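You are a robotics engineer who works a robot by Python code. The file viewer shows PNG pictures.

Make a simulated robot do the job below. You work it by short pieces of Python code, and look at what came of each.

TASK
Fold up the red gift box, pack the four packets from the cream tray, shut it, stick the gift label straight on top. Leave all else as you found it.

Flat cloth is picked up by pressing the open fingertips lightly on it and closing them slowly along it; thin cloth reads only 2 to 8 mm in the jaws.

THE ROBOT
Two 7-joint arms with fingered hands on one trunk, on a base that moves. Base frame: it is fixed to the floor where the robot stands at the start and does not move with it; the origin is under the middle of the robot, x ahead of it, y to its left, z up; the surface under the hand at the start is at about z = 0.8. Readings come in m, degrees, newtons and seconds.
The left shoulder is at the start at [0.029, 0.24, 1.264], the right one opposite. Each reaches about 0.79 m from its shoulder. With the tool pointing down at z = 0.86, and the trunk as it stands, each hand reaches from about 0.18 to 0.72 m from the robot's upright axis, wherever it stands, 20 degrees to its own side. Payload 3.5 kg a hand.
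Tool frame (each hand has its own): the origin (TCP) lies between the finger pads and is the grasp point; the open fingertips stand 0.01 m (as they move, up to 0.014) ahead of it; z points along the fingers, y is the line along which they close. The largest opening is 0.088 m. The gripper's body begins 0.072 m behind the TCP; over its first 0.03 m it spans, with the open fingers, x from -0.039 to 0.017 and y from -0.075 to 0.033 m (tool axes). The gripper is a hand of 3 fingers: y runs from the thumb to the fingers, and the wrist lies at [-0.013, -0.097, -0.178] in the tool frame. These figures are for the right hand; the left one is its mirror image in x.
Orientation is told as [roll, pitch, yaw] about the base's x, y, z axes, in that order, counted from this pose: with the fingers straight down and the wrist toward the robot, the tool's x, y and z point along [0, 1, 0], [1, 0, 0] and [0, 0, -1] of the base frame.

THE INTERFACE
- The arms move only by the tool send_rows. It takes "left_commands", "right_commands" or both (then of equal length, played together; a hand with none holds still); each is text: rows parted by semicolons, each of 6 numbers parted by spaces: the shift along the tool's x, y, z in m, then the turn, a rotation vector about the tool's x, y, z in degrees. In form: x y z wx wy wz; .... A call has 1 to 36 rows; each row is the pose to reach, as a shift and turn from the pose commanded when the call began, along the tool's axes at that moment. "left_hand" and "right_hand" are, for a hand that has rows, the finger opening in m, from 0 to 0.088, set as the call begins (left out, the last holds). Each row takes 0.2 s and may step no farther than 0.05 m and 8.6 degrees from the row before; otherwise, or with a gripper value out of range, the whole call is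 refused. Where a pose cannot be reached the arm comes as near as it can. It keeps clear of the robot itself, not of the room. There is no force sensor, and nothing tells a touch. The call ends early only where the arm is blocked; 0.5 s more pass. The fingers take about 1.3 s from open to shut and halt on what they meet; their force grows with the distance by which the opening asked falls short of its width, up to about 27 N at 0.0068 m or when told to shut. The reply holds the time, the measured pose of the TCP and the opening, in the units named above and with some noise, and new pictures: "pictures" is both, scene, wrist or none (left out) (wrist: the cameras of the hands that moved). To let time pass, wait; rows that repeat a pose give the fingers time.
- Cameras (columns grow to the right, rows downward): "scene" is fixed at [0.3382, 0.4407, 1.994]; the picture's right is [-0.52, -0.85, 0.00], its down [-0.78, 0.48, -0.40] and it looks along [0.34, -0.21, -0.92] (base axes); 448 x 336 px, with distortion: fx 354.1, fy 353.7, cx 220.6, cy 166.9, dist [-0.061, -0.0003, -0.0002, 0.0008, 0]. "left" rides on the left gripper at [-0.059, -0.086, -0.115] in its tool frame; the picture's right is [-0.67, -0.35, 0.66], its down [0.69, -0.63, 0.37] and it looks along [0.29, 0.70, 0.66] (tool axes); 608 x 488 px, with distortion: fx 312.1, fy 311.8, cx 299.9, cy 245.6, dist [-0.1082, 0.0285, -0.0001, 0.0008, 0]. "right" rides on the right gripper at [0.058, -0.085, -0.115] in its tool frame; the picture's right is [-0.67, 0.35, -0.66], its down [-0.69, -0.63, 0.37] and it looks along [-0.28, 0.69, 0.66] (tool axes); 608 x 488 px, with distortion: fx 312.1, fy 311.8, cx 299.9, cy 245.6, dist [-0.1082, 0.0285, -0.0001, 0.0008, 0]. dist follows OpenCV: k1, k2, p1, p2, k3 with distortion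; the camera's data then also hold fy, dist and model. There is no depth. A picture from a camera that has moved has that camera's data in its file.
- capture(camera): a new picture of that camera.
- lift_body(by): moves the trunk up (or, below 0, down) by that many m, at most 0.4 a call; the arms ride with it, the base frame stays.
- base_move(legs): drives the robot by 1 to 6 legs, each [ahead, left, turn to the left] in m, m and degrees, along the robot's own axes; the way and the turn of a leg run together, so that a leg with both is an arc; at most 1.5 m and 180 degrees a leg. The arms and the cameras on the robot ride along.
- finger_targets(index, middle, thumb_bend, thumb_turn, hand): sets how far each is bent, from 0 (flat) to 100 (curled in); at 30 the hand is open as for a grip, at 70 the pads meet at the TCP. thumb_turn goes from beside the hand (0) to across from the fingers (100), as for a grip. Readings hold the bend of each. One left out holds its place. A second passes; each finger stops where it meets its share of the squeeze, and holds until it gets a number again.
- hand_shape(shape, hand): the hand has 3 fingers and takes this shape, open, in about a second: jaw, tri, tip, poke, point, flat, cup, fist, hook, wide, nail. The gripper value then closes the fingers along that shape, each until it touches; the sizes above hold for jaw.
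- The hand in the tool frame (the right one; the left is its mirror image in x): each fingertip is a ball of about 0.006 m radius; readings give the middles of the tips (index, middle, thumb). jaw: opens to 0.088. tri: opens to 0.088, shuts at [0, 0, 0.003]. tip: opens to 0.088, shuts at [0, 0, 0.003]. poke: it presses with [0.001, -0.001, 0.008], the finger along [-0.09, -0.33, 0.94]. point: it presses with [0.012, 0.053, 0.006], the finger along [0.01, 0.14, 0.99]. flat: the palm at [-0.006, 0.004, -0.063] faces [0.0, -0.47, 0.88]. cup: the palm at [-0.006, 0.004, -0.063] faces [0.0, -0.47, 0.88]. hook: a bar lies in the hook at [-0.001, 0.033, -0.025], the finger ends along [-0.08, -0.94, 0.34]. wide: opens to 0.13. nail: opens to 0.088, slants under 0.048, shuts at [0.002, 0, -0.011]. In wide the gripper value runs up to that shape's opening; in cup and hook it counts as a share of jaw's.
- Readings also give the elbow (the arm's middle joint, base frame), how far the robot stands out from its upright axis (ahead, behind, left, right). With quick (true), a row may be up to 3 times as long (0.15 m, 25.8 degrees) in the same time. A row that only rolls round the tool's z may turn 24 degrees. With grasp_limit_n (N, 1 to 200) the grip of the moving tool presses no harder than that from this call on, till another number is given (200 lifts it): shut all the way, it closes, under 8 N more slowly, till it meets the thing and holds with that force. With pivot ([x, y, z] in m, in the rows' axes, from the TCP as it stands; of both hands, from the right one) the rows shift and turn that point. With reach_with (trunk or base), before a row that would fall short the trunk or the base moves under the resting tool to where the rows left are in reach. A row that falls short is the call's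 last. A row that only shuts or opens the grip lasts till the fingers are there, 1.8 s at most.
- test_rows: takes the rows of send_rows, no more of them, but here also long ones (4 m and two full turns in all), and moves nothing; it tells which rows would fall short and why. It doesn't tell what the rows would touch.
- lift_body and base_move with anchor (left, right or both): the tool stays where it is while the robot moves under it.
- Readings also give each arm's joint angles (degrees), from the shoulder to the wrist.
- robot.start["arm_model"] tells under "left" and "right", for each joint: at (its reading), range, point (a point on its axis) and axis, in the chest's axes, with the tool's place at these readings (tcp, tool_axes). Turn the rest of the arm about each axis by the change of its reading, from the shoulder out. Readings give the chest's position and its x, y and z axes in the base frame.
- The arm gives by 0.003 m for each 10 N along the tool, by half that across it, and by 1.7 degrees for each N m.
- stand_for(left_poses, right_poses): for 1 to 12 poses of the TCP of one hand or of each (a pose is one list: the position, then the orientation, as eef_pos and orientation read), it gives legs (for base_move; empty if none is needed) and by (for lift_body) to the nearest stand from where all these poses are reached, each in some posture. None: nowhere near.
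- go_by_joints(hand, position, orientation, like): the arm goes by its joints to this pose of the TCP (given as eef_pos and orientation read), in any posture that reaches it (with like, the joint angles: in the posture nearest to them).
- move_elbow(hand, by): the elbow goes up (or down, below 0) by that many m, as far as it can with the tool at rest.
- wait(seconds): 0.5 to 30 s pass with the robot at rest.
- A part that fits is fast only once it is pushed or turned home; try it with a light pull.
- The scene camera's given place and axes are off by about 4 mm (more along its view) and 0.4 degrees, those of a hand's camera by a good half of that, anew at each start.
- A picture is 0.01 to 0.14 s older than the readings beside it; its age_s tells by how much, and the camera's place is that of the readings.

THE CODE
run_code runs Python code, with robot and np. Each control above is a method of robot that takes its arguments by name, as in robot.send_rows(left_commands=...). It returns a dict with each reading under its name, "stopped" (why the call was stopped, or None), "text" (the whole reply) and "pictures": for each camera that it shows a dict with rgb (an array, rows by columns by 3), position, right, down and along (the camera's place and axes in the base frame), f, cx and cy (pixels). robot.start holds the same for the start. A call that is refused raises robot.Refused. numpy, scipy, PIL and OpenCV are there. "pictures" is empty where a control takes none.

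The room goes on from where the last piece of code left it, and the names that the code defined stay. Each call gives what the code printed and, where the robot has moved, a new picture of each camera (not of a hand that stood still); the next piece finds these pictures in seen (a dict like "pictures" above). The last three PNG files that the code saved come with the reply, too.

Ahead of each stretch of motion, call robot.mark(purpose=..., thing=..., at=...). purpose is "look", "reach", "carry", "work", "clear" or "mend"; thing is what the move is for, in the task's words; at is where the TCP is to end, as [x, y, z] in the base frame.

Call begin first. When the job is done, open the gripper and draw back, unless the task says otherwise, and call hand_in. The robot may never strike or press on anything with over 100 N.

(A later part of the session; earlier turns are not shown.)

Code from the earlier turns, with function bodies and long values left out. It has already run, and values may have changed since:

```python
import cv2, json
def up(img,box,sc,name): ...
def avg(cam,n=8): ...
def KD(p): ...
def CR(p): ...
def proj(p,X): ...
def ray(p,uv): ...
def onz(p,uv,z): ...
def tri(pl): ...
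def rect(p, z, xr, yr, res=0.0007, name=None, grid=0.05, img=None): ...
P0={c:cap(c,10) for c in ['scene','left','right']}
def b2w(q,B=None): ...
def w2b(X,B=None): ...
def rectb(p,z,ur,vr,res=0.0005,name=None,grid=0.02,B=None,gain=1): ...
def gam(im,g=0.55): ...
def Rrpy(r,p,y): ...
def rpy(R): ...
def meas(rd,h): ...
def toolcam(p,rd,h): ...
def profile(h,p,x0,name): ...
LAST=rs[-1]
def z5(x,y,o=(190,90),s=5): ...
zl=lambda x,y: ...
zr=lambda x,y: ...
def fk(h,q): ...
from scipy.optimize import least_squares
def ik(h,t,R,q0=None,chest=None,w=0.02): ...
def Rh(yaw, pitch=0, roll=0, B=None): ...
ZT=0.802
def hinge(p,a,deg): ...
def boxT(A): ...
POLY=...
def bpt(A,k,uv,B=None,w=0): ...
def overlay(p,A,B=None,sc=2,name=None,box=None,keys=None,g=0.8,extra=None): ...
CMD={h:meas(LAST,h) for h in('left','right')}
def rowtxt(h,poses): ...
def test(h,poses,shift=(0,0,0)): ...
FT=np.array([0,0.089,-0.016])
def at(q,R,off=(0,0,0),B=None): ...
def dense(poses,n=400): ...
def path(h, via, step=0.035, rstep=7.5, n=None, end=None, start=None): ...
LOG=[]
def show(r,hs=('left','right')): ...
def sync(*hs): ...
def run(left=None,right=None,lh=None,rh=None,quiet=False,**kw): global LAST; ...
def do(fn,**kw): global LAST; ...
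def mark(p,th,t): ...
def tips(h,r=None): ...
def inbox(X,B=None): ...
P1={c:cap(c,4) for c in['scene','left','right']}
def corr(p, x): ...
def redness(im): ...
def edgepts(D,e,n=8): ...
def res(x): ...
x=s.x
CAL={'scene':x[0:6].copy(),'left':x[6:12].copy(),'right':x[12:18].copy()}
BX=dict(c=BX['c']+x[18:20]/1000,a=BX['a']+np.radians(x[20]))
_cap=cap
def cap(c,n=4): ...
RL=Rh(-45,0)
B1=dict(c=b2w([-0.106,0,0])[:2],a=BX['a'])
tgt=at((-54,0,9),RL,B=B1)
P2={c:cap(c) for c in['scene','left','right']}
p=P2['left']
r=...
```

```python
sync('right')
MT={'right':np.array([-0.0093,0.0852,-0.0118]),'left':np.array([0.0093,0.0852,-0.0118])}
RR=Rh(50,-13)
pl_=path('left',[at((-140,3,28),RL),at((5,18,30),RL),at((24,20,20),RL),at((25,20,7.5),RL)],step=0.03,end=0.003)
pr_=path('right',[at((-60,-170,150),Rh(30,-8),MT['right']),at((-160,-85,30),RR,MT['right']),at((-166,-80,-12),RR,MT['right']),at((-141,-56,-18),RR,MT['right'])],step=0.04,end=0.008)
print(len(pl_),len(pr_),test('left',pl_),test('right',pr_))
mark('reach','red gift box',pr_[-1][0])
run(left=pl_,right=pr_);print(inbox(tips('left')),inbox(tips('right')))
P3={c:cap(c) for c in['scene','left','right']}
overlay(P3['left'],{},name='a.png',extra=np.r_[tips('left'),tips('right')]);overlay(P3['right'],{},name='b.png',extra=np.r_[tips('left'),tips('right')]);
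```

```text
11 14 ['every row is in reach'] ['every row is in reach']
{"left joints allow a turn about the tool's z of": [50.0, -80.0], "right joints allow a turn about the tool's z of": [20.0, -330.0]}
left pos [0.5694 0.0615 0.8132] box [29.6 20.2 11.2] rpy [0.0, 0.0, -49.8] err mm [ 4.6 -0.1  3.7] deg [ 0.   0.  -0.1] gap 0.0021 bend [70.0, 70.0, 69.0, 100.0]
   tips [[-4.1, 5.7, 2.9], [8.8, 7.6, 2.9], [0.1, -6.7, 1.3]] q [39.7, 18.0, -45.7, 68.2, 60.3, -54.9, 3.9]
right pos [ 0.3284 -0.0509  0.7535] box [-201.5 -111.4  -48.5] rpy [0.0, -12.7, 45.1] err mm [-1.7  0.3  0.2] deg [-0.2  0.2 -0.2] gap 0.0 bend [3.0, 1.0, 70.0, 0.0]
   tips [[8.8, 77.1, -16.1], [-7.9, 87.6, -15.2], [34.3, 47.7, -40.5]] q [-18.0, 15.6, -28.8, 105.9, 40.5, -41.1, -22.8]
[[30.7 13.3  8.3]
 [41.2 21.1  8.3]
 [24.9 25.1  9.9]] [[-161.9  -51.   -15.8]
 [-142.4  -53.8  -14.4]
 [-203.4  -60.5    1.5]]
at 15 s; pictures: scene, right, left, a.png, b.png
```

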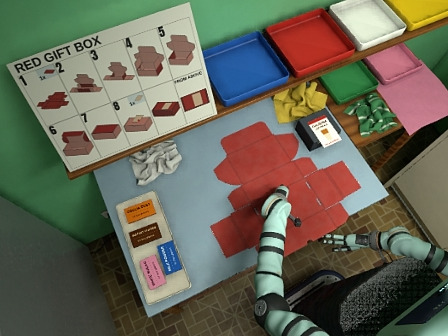

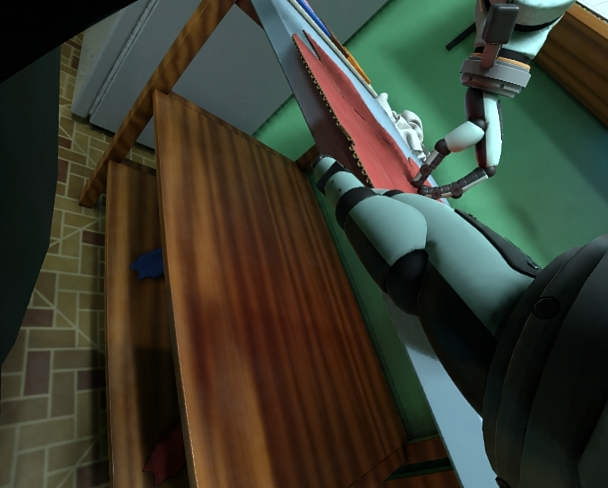

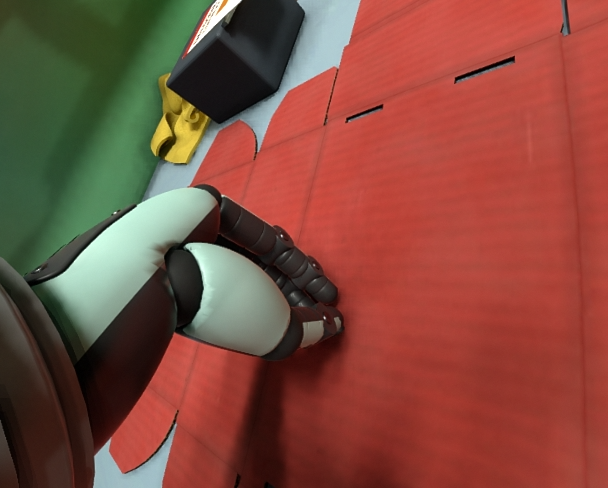

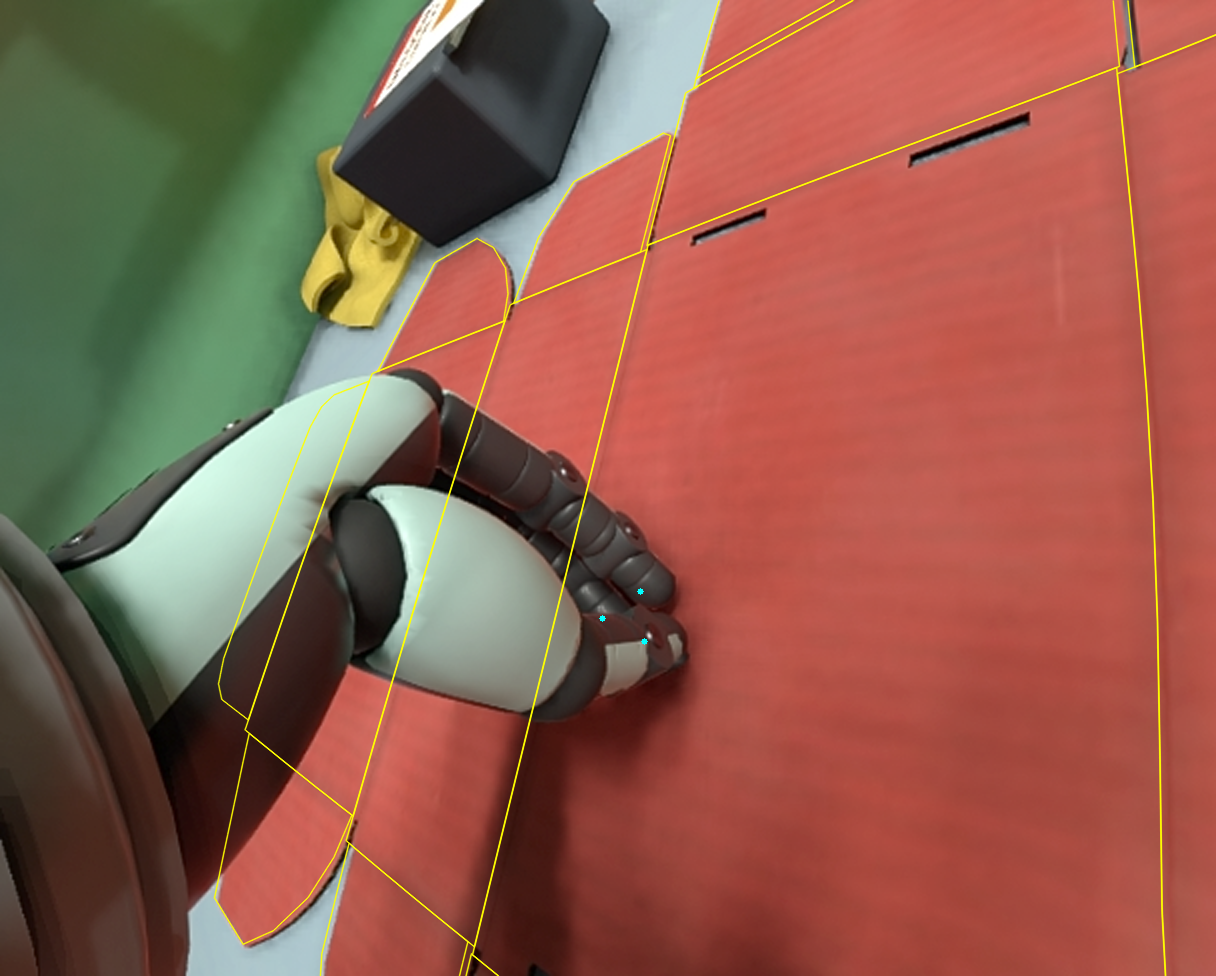

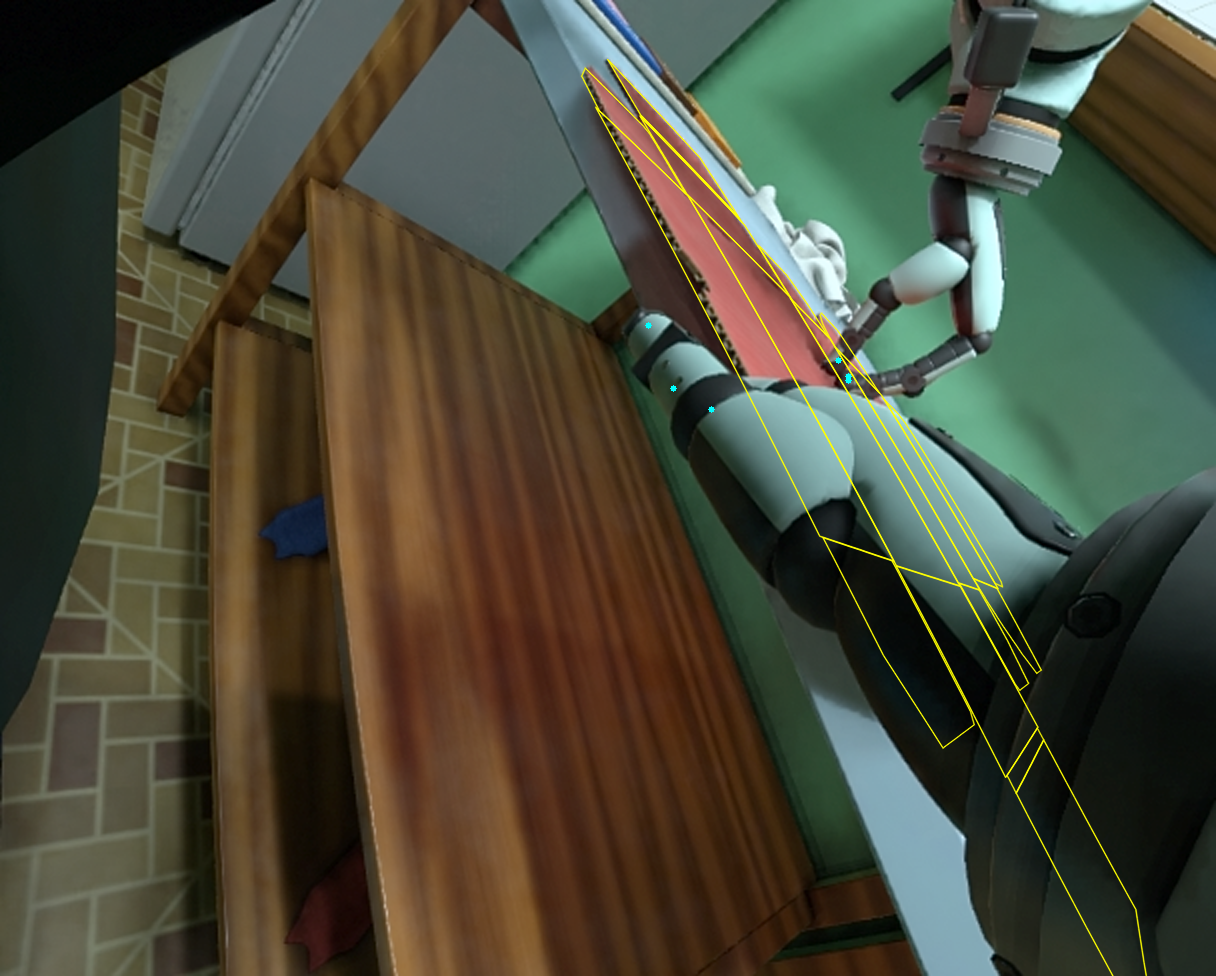

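```python
CMD['left']=(CMD['left'][0]+np.array([0.0047,0,0.0005]),CMD['left'][1])
sync('right')
MT={'right':np.array([-0.0079,0.0876,-0.0152]),'left':np.array([0.0079,0.0876,-0.0152])}
def arcF(phi,r,v,off=8):
    f=np.radians(phi);return (-67.5-r*np.cos(f)-off*np.sin(f),v,-0.5+r*np.sin(f)-off*np.cos(f))
via=[at((-136,-50,-13),RR,MT['right'])]+[at(arcF(f,r,-50),RR,MT['right']) for f,r in[(5,67),(15,65),(30,61),(45,58),(60,56),(75,55),(90,55),(101,55),(112,55)]]
p=path('right',via,step=0.009,end=0.005);print(len(p),test('right',p))
mark('work','red gift box',p[-1][0])
run(right=p);print(inbox(tips('right')))
P4={c:cap(c) for c in['scene','left','right']}
overlay(P4['left'],dict(front=112),name='a.png',extra=np.r_[tips('left'),tips('right')]);overlay(P4['right'],dict(front=112),name='b.png',extra=np.r_[tips('left'),tips('right')]);
```

```text
15 ['every row is in reach']
{"right joints allow a turn about the tool's z of": [30.0, -330.0]}
right pos [ 0.4182 -0.0544  0.8205] box [-111.7 -107.6   18.5] rpy [-0.2, -13.3, 46.0] err mm [ 1.4 -0.  -0.5] deg [ 0.1 -0.3  0.6] gap 0.0 bend [0.0, 0.0, 70.0, 0.0]
   tips [[9.0, 79.7, -18.9], [-13.8, 91.5, -19.4], [34.3, 47.7, -40.5]] q [-4.7, 14.8, -23.2, 108.9, 47.2, -58.5, -11.7]
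[[ -72.3  -45.2   55.2]
 [ -47.5  -50.9   58.5]
 [-114.8  -57.    68.8]]
at 19 s; pictures: scene, right, a.png, b.png
```

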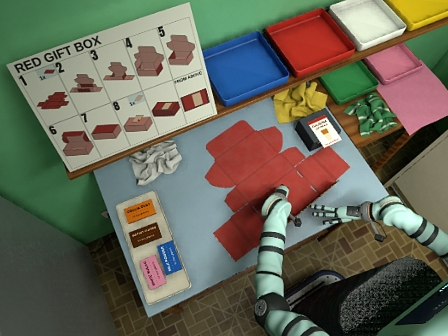

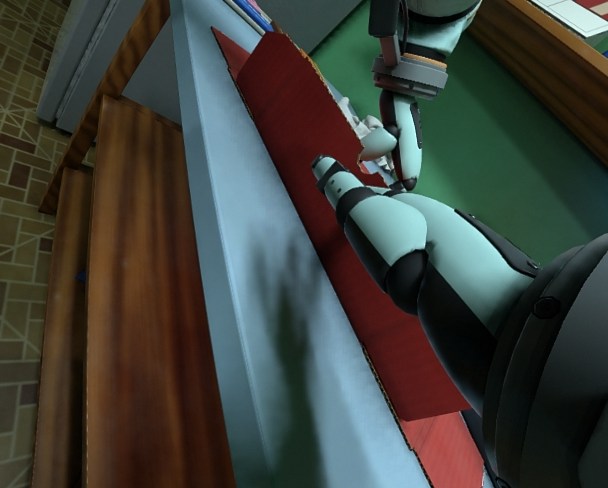

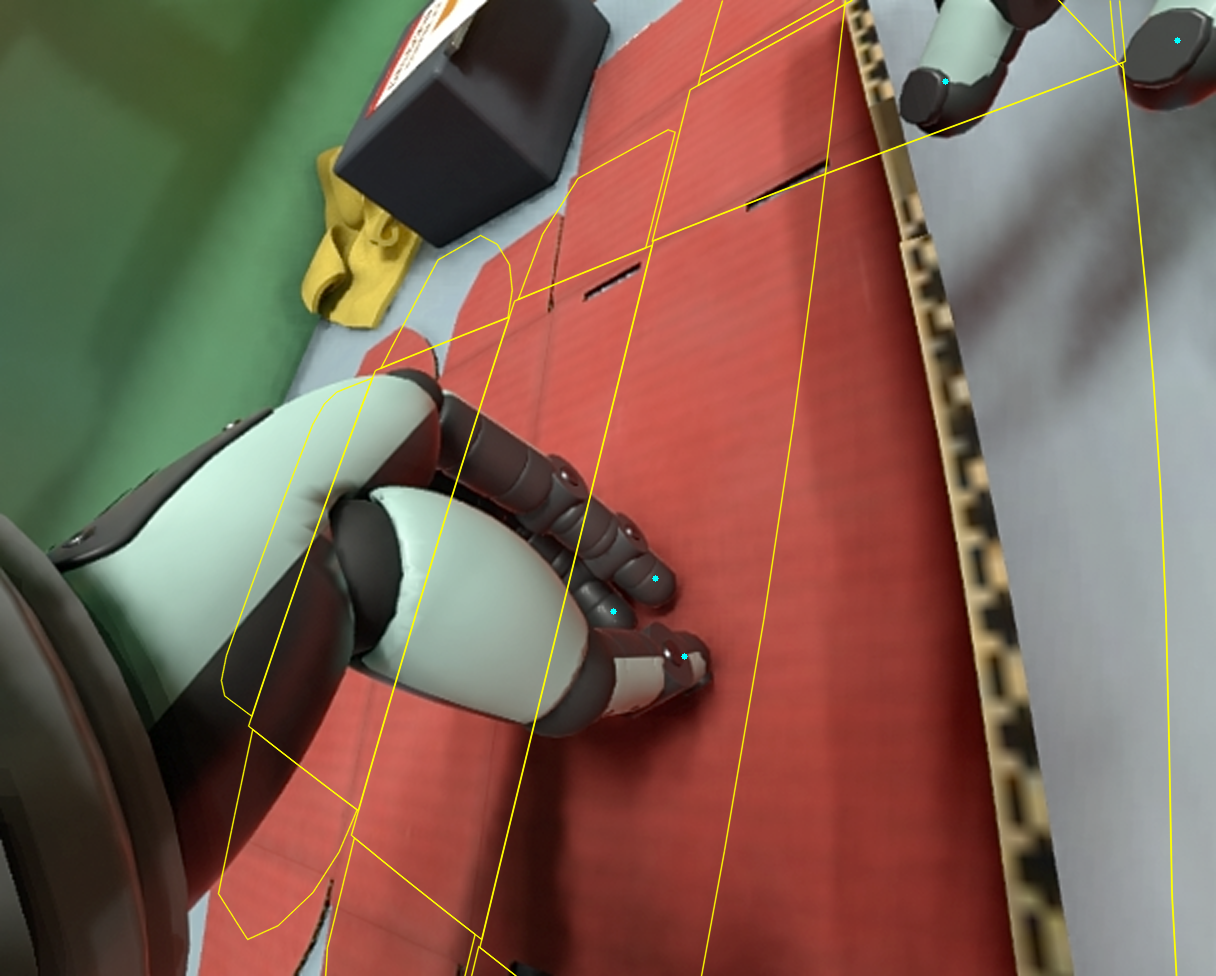

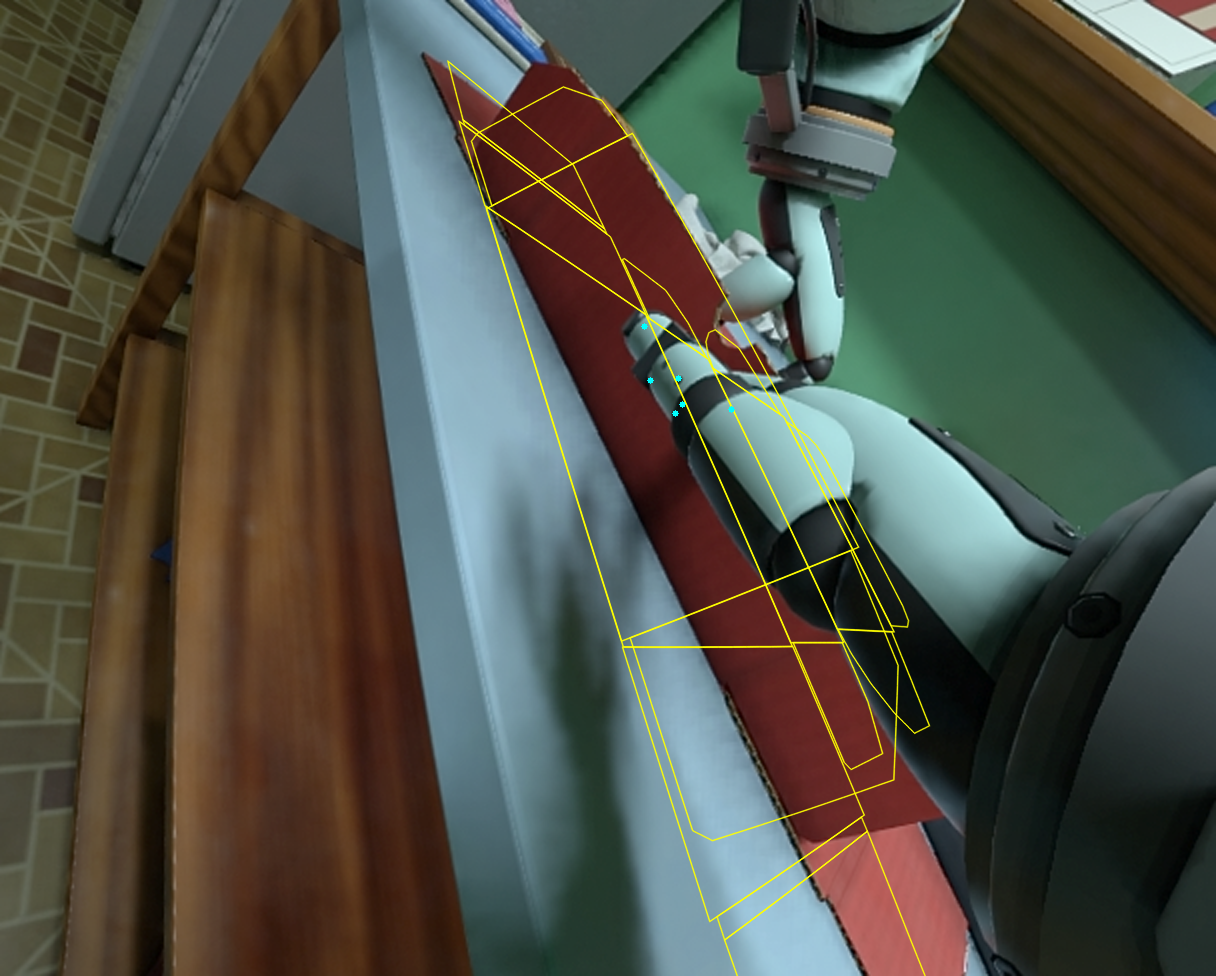

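```python
show(LAST)
def redmask(im):
    f=im.astype(float)+1
    r,g,b=f[...,0],f[...,1],f[...,2]
    return ((r>1.75*g)&(r>1.7*b)&(g<1.45*b+3)&(r>35))
def bgmask(im):
    f=im.astype(float)+1
    r,g,b=f[...,0],f[...,1],f[...,2]
    return ((b>r*1.08)&(b>g*0.98)&(b>70))|((g>1.5*r)&(g>1.25*b))
def render(p,A,B,sc=1,keys=None):
    m=np.zeros((p['rgb'].shape[0]*sc,p['rgb'].shape[1]*sc),np.uint8);T=boxT(A)
    for k in keys or POLY:
        q=DP[k]@T[k][:3,:3].T+T[k][:3,3];q[:,2]+=ZT
        uv=proj(p,b2w(q,B));uv=uv[(uv>-3000).all(1)]
        if len(uv)>2: cv2.fillPoly(m,[np.int32(((uv+0.5)*sc-0.5)*16)],255,cv2.LINE_AA,4)
    return m
DP={}
for k in POLY:
    a=np.array(POLY[k],float);b=np.roll(a,-1,0)
    q=np.concatenate([x+np.linspace(0,1,max(2,int(np.linalg.norm(y-x)/15)),endpoint=False)[:,None]*(y-x) for x,y in zip(a,b)])
    DP[k]=np.c_[q/1000,np.zeros(len(q))]
def fitpts(obs,A,B,free,fixB=False,wB=0.0):
    # obs: (picture, pixel, panel, (u,v)) or (picture, pixel, panel, ((u,v),(u,v))) for a point on an edge
    def unpack(x):
        BB=B if fixB else dict(c=B['c']+x[:2]/1000,a=B['a']+np.radians(x[2]));AA=dict(A)
        for k,d in zip(free,x[3:]): AA[k]=A.get(k,0)+d
        return AA,BB
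    def f(x):
        AA,BB=unpack(x);o=[]
        for ob in obs:
            p,px,k,uv=ob[:4];w=ob[4] if len(ob)>4 else 0
            X=bpt(AA,k,uv,BB,w);d=ray(p,px)[0];c=p['position']
            if len(X)==1:
                e=(X[0]-c);e=e-d*(e@d);o+=list(e*1000)
            else:
                n=np.cross(d,X[1]-X[0]);o+=[(X[0]-c)@n/np.linalg.norm(n)*1000,0,0]
        return np.r_[o,x[:3]*(wB+1e-3),x[3:]*1e-3]
    s=least_squares(f,np.zeros(3+len(free)),loss='soft_l1',f_scale=1.5);AA,BB=unpack(s.x)
    print('c',BB['c'],'yaw',round(np.degrees(BB['a']),2),{k:round(float(AA[k]),1) for k in free},'res',np.linalg.norm(s.fun[:3*len(obs)].reshape(-1,3),axis=1).round(1))
    return AA,BB
h2=lambda x,y:((x+0.5)/2-0.5,(y+0.5)/2-0.5)
L,Rr=P4['left'],P4['right']
obs=[(L,h2(585,298),'base',(49,-107)),(L,h2(640,266),'base',(21.5,-107)),(L,h2(748,207),'base',(-21.5,-107)),(L,h2(828,164),'base',(-49,-107)),(L,h2(550,310),'base',(69,-111)),
(L,h2(596,70),'inR',(60.5,-275)),(Rr,h2(423,53),'inL',(-60.5,275)),(Rr,h2(530,63),'efL',(-127,173)),(Rr,h2(822,898),'outR',(-68,-192)),
(L,h2(905,240),'front',((-146,-100),(-146,100))),(L,h2(1016,970),'front',((-146,-100),(-146,100)))]
A,B=fitpts(obs,dict(front=90),BX,['front'])
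overlay(L,A,B,name='a.png');overlay(Rr,A,B,name='b.png');overlay(P4['scene'],A,B,sc=4,name='c.png',box=(190,90,448,300));
print(inbox(tips('left'),B),inbox(tips('right'),B))
```

```text
left pos [0.568  0.0615 0.8135] box [28.2 20.1 11.5] rpy [0.0, 0.0, -49.8] err mm [-1.5 -0.1  3.5] deg [ 0.   0.  -0.1] gap 0.0034 bend [68.0, 70.0, 67.0, 100.0]
   tips [[-5.1, 7.1, 4.2], [8.8, 7.6, 2.9], [-1.8, -14.3, 4.3]] q [39.7, 18.0, -45.7, 68.2, 60.4, -55.1, 4.0]
right pos [ 0.4182 -0.0544  0.8205] box [-111.7 -107.6   18.5] rpy [-0.2, -13.3, 46.0] err mm [ 1.4 -0.  -0.5] deg [ 0.1 -0.3  0.6] gap 0.0 bend [0.0, 0.0, 70.0, 0.0]
   tips [[9.0, 79.7, -18.9], [-13.8, 91.5, -19.4], [34.3, 47.7, -40.5]] q [-4.7, 14.8, -23.2, 108.9, 47.2, -58.5, -11.7]
c [0.5677 0.0388] yaw 6.53 {'front': 82.0} res [1.3 0.7 0.9 0.6 1.2 1.3 0.9 2.6 2.1 0.2 0. ]
[[ 2.6 13.8  7.3]
 [14.4 21.1  8.6]
 [-6.6 33.5  7.2]] [[-108.4  -22.    55.2]
 [ -85.1  -32.4   58.5]
 [-152.4  -25.4   68.8]]
at 19 s; pictures: a.png, b.png, c.png
```

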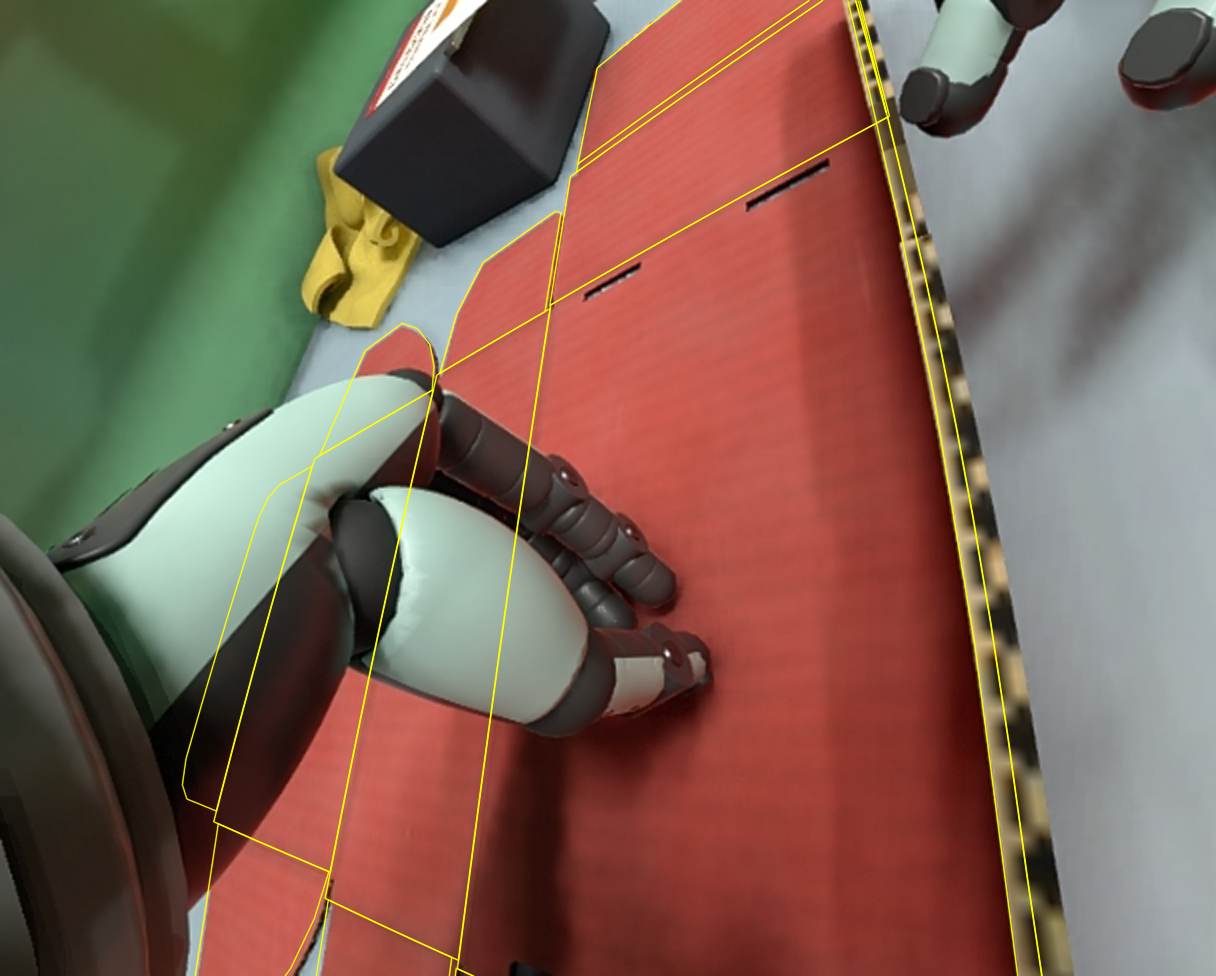

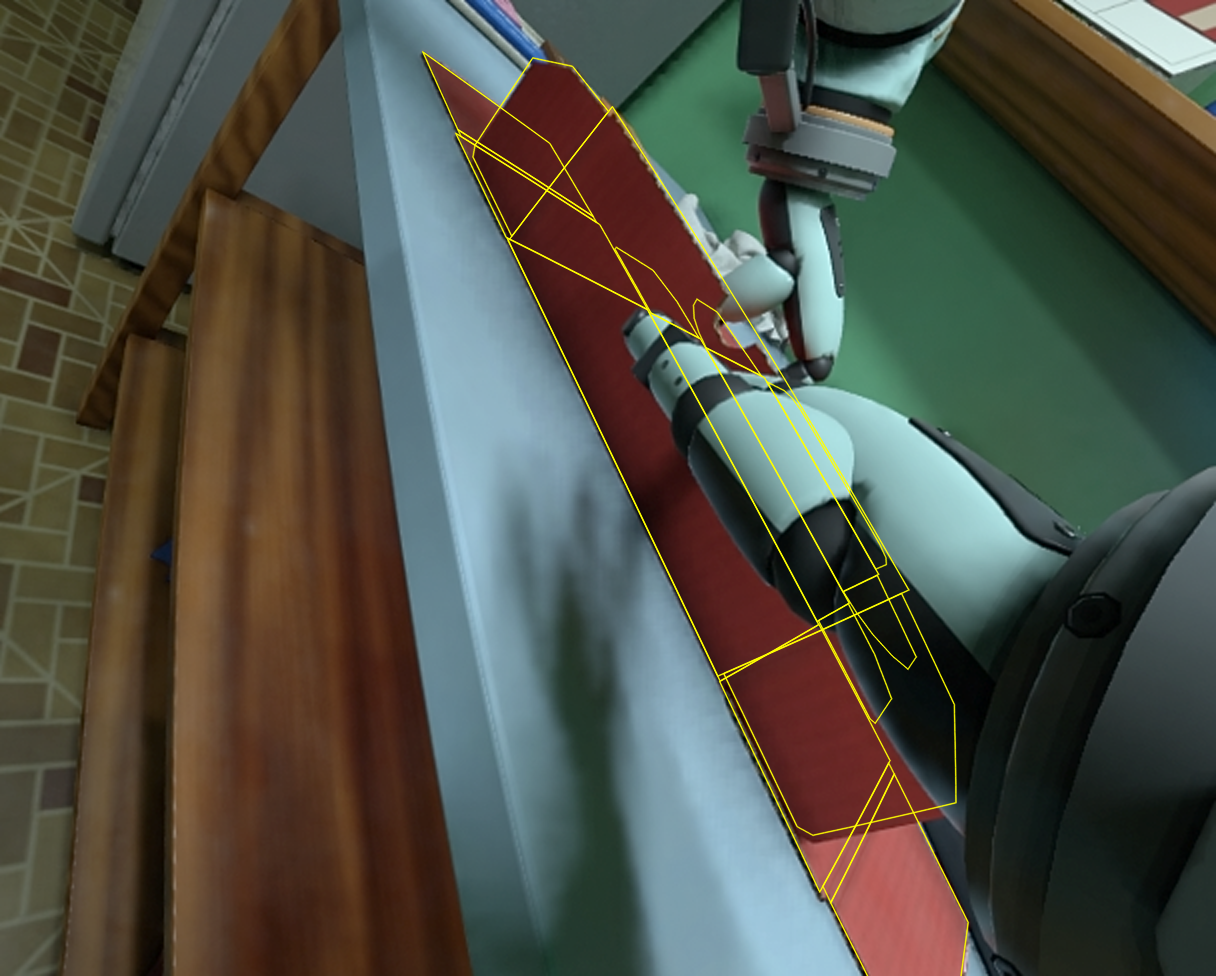

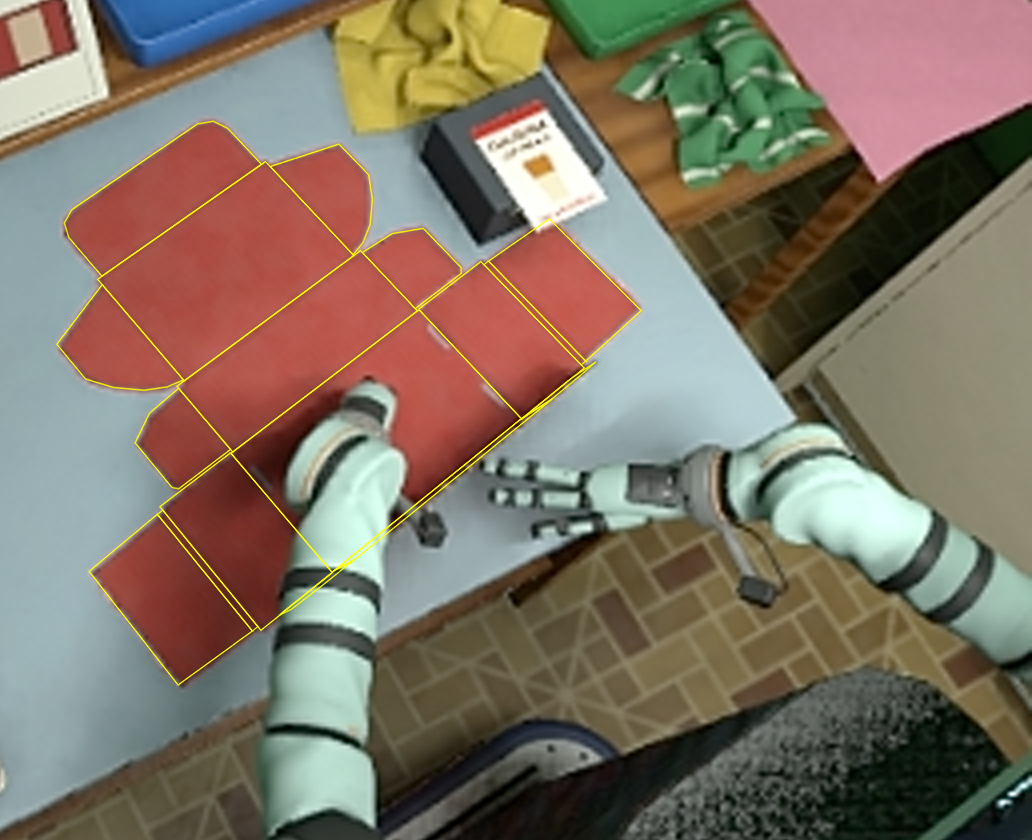

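```python
BX=B;AG=dict(A)
t,R=CMD['left'];pl_=[(t+np.array([0,0,-0.0025*k]),R) for k in(1,2,2)]
mark('work','red gift box',pl_[-1][0])
run(left=pl_)
RR=CMD['right'][1]
MT['right']=np.array([-0.011,0.090,-0.018])
print(inbox(CMD['right'][0]+RR@MT['right']))
via=[at(arcF(f,r,v,9),RR,MT['right']) for f,r,v in[(88,64,-24),(96,66,-18),(105,66,-15),(114,66,-15)]]
p=path('right',via,step=0.006,end=0.004);print(len(p),test('right',p))
mark('work','red gift box',p[-1][0])
run(right=p);show(LAST,['left']);print(inbox(tips('right')),inbox(tips('left')))
P5={c:cap(c) for c in['scene','left','right']}
overlay(P5['left'],dict(front=114),name='a.png',extra=np.r_[tips('left'),tips('right')]);overlay(P5['right'],dict(front=114),name='b.png',extra=np.r_[tips('left'),tips('right')]);
```

```text
{"left joints allow a turn about the tool's z of": [50.0, -80.0]}
left pos [0.5665 0.0608 0.8137] box [ 1.3 22.  11.7] rpy [0.0, 0.1, -49.8] err mm [-3.  -0.8  8.7] deg [ 0.1  0.1 -0.1] gap 0.0 bend [68.0, 70.0, 70.0, 100.0]
   tips [[-5.1, 7.1, 4.2], [8.8, 7.6, 2.9], [-0.1, -11.3, 4.0]] q [39.8, 17.9, -45.8, 67.8, 60.6, -55.2, 3.9]
[-88.4 -31.6  56.8]
8 ['every row is in reach']
{"right joints allow a turn about the tool's z of": [30.0, -330.0]}
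right pos [ 0.4528 -0.0337  0.8283] box [-122.4  -58.9   26.3] rpy [-0.2, -13.6, 45.7] err mm [-1.4 -0.2  0.6] deg [ 0.3 -0.6  0.3] gap 0.0804 bend [0.0, 0.0, 70.0, 0.0]
   tips [[10.0, 81.3, -20.9], [-7.8, 91.6, -20.7], [34.3, 47.7, -40.5]] q [3.1, 14.0, -25.2, 103.5, 46.0, -58.6, -6.8]
left pos [0.5683 0.0608 0.8129] box [ 3.1 21.8 10.9] rpy [0.0, -0.3, -49.9] err mm [-1.2 -0.8  7.9] deg [-0.2 -0.2 -0.2] gap 0.0009 bend [69.0, 69.0, 70.0, 100.0]
   tips [[-5.1, 7.1, 4.2], [9.1, 6.2, 3.2], [-1.8, -5.6, 1.7]] q [39.8, 17.9, -45.7, 67.6, 60.5, -54.3, 3.2]
[[ -71.3   -4.3   65.7]
 [ -52.3  -11.8   68. ]
 [-115.6   -8.9   76.8]] [[ 2.8 13.1  6.7]
 [14.1 21.7  7.7]
 [-1.5 25.5  9.2]]
at 22 s; pictures: scene, right, a.png, b.png
```

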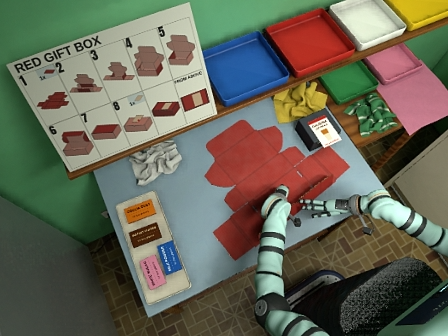

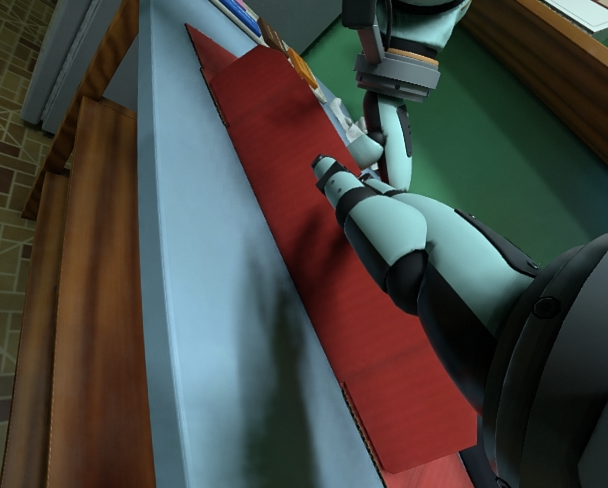

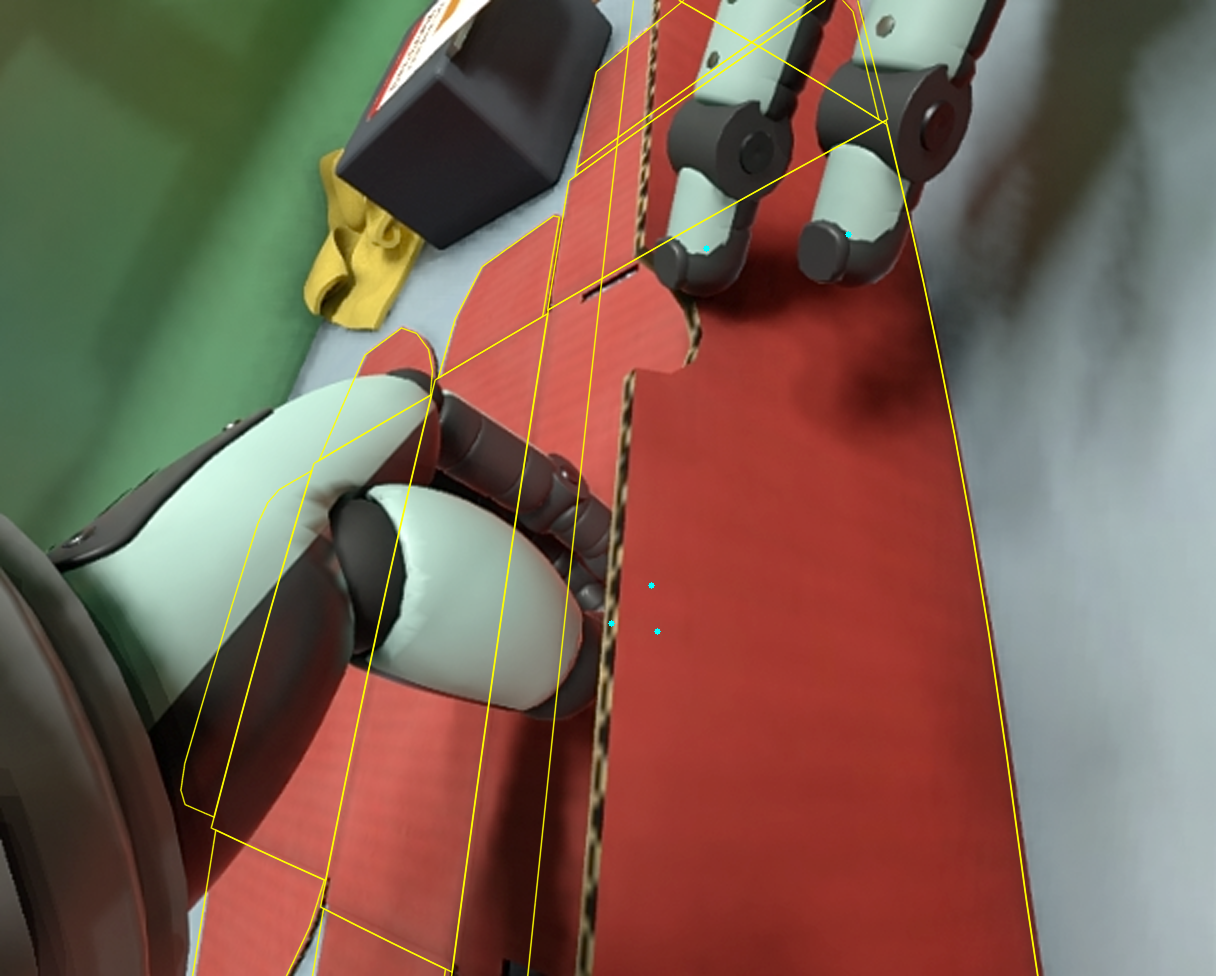

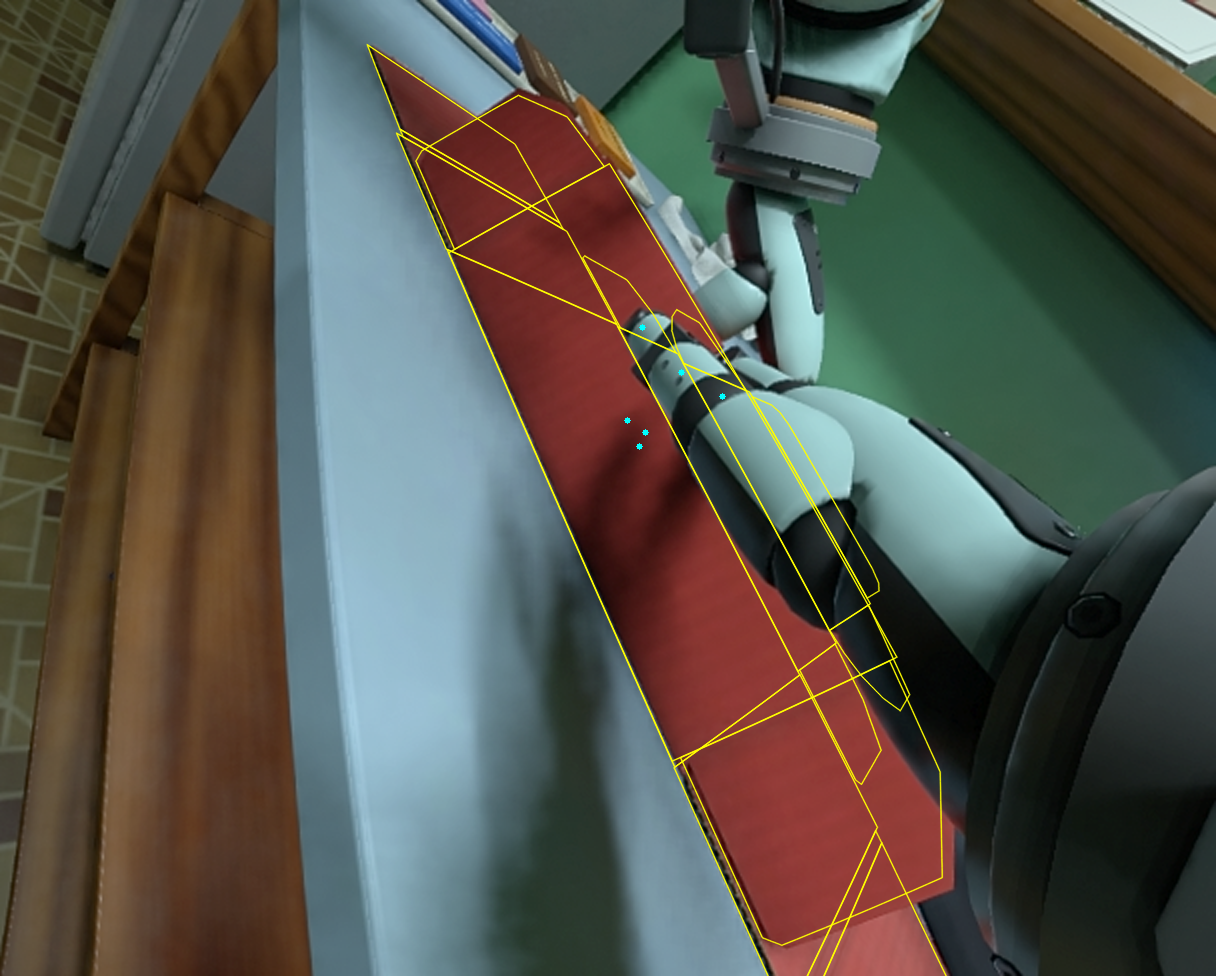

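```python
A,_=fitpts([(P5['left'],h2(641,150),'front',((-146,-100),(-146,100))),(P5['left'],h2(578,970),'front',((-146,-100),(-146,100)))],dict(front=110),BX,['front'],fixB=True)
RR=Rh(42,-13)
p=path('right',[at((-85,-30,62),RR,MT['right']),at((-108,-90,52),RR,MT['right']),at((-106,-158,45),RR,MT['right'])],step=0.025,end=0.01);print(len(p),test('right',p))
mark('reach','red gift box',p[-1][0])
run(right=p);print(inbox(tips('right')))
P6={c:cap(c) for c in['scene','left','right']}
overlay(P6['left'],dict(front=90),name='a.png',extra=np.r_[tips('left'),tips('right')]);overlay(P6['right'],dict(front=90),name='b.png',extra=np.r_[tips('left'),tips('right')]);
```

```text
c [0.5677 0.0388] yaw 6.53 {'front': 106.5} res [0.2 0.2]
8 ['every row is in reach']
{"right joints allow a turn about the tool's z of": [60.0, -310.0]}
right pos [ 0.4187 -0.1843  0.8098] box [-173.4 -204.7    7.8] rpy [-0.1, -13.2, 48.8] err mm [2.  1.4 0.6] deg [ 0.1 -0.2  0.2] gap 0.0804 bend [1.0, 0.0, 70.0, 0.0]
   tips [[9.8, 80.5, -20.4], [-8.8, 87.3, -12.5], [34.3, 47.7, -40.5]] q [-4.2, 38.8, -20.5, 104.0, 76.2, -46.3, -29.3]
[[-125.5 -147.8   46. ]
 [-106.7 -155.9   39.9]
 [-169.  -154.2   58.1]]
at 25 s; pictures: scene, right, a.png, b.png
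```

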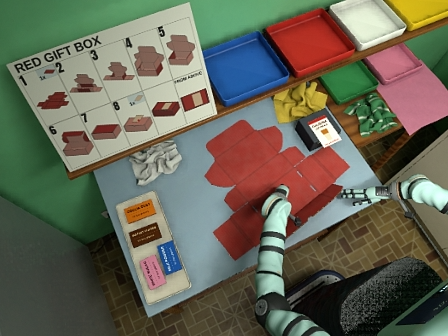

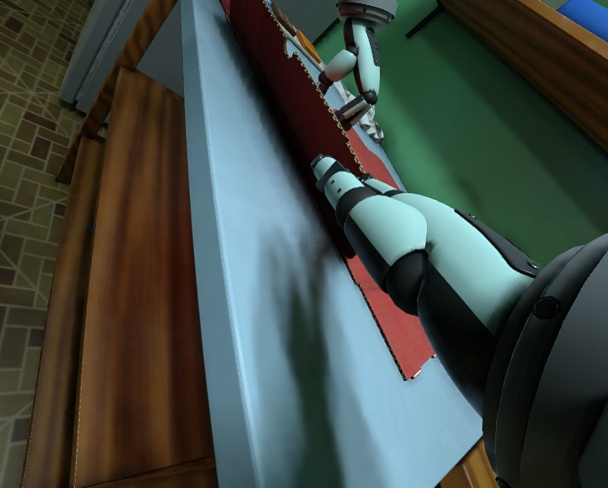

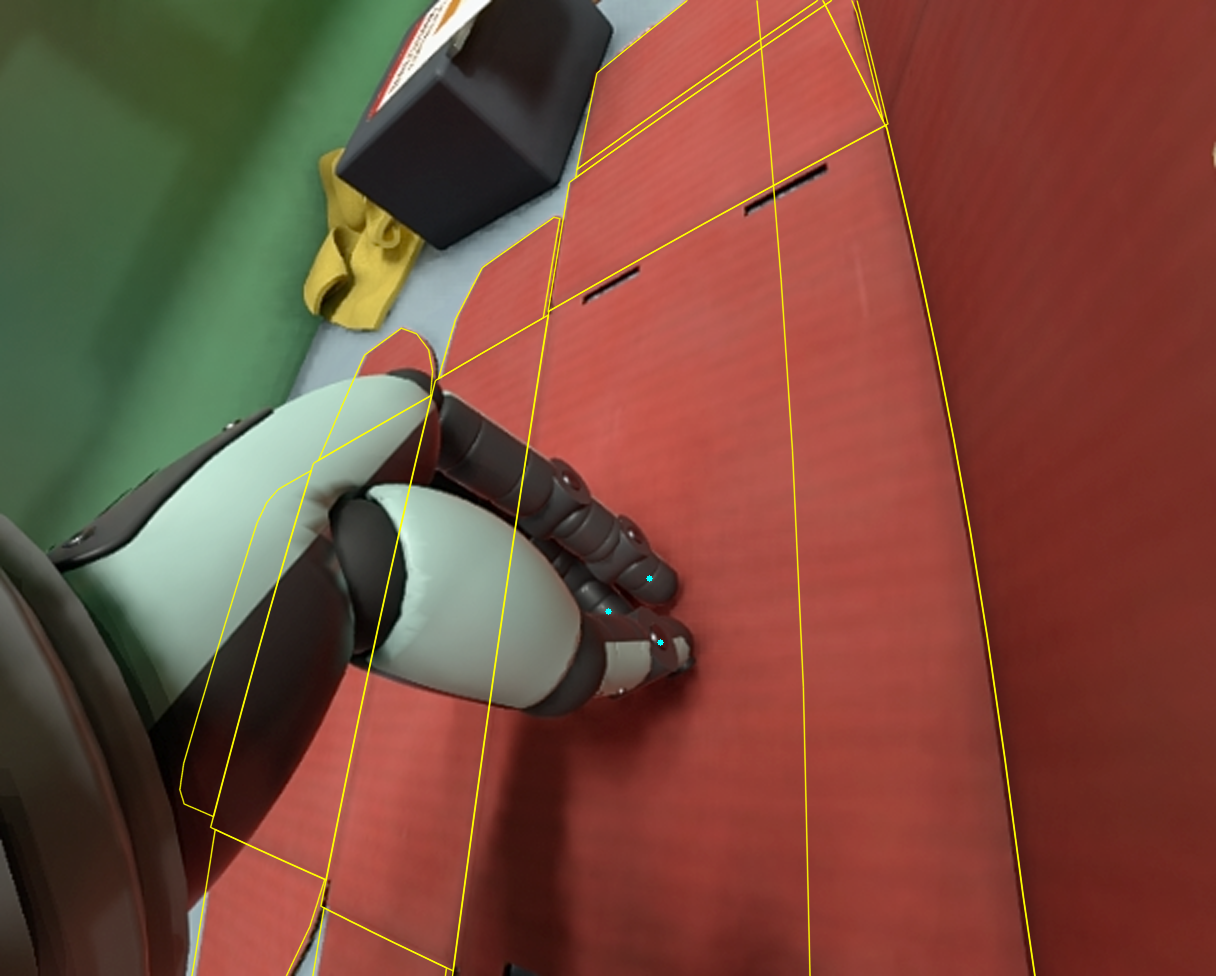

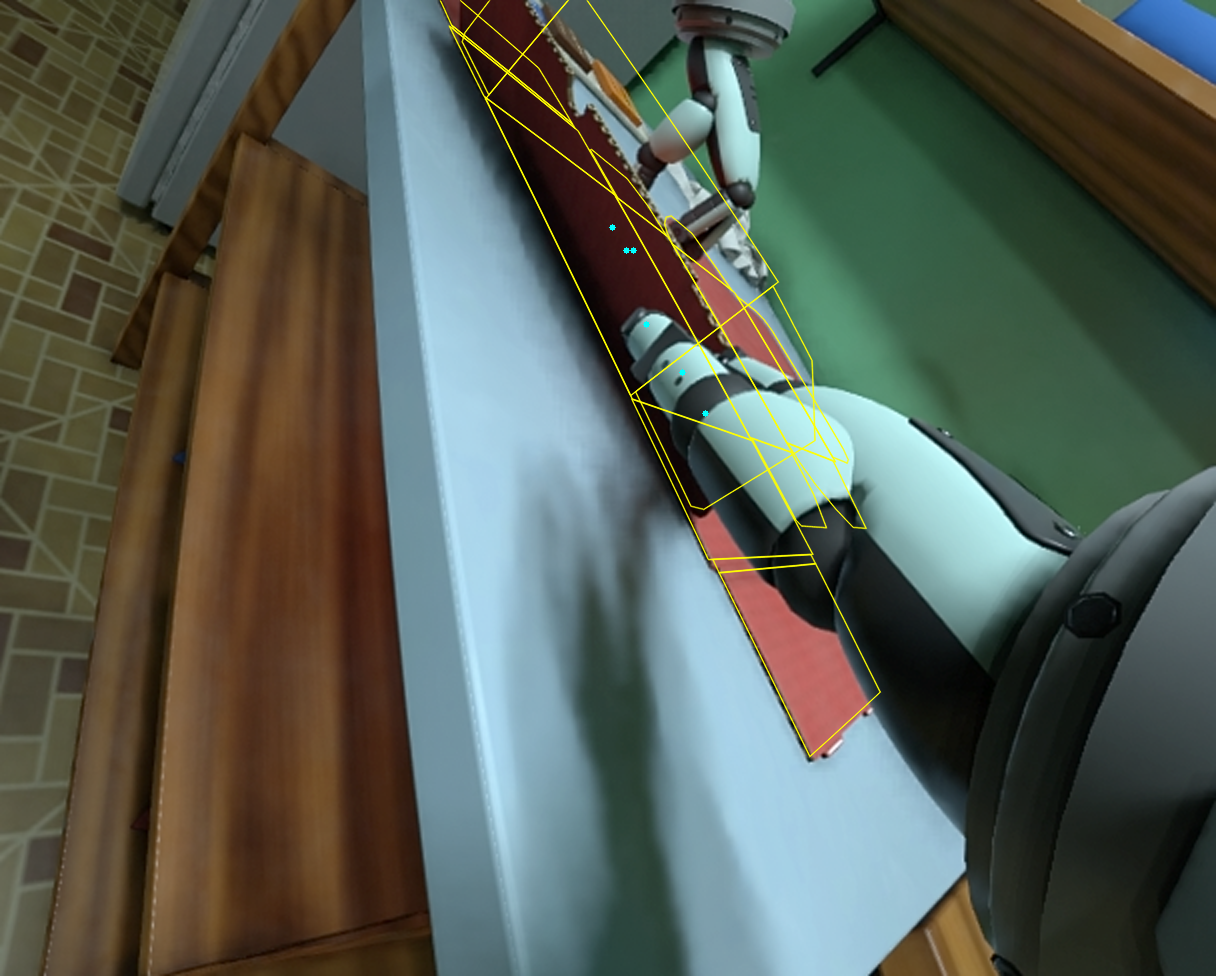

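```python
Rr=P6['right']
A,_=fitpts([(Rr,h2(640,182),'front',((-146,-100),(-146,100)),-1.2),(Rr,h2(700,292),'front',((-146,-100),(-146,100)),-1.2),(Rr,h2(560,52),'front',((-146,-100),(-146,100)),-1.2)],dict(front=55),BX,['front'],fixB=True)
overlay(P6['scene'],A,sc=6,name='a.png',box=(260,150,400,280),extra=tips('right'),keys=['front','efR','efL']);
up(gam(P6['scene']['rgb'],0.8),(260,150,400,280),6,'b.png')
overlay(P6['right'],A,name='c.png',keys=['front','efR','efL'],g=0.6);
T=boxT(A)['front'];q=np.linalg.inv(T)@np.r_[inbox(tips('right'))[1]/1000,1];print(q*1000)
```

```text
c [0.5677 0.0388] yaw 6.53 {'front': 53.3} res [0.5 1.1 0.4]
[-122.914  -155.9      -7.6118 1000.    ]
at 25 s; pictures: a.png, b.png, c.png
```

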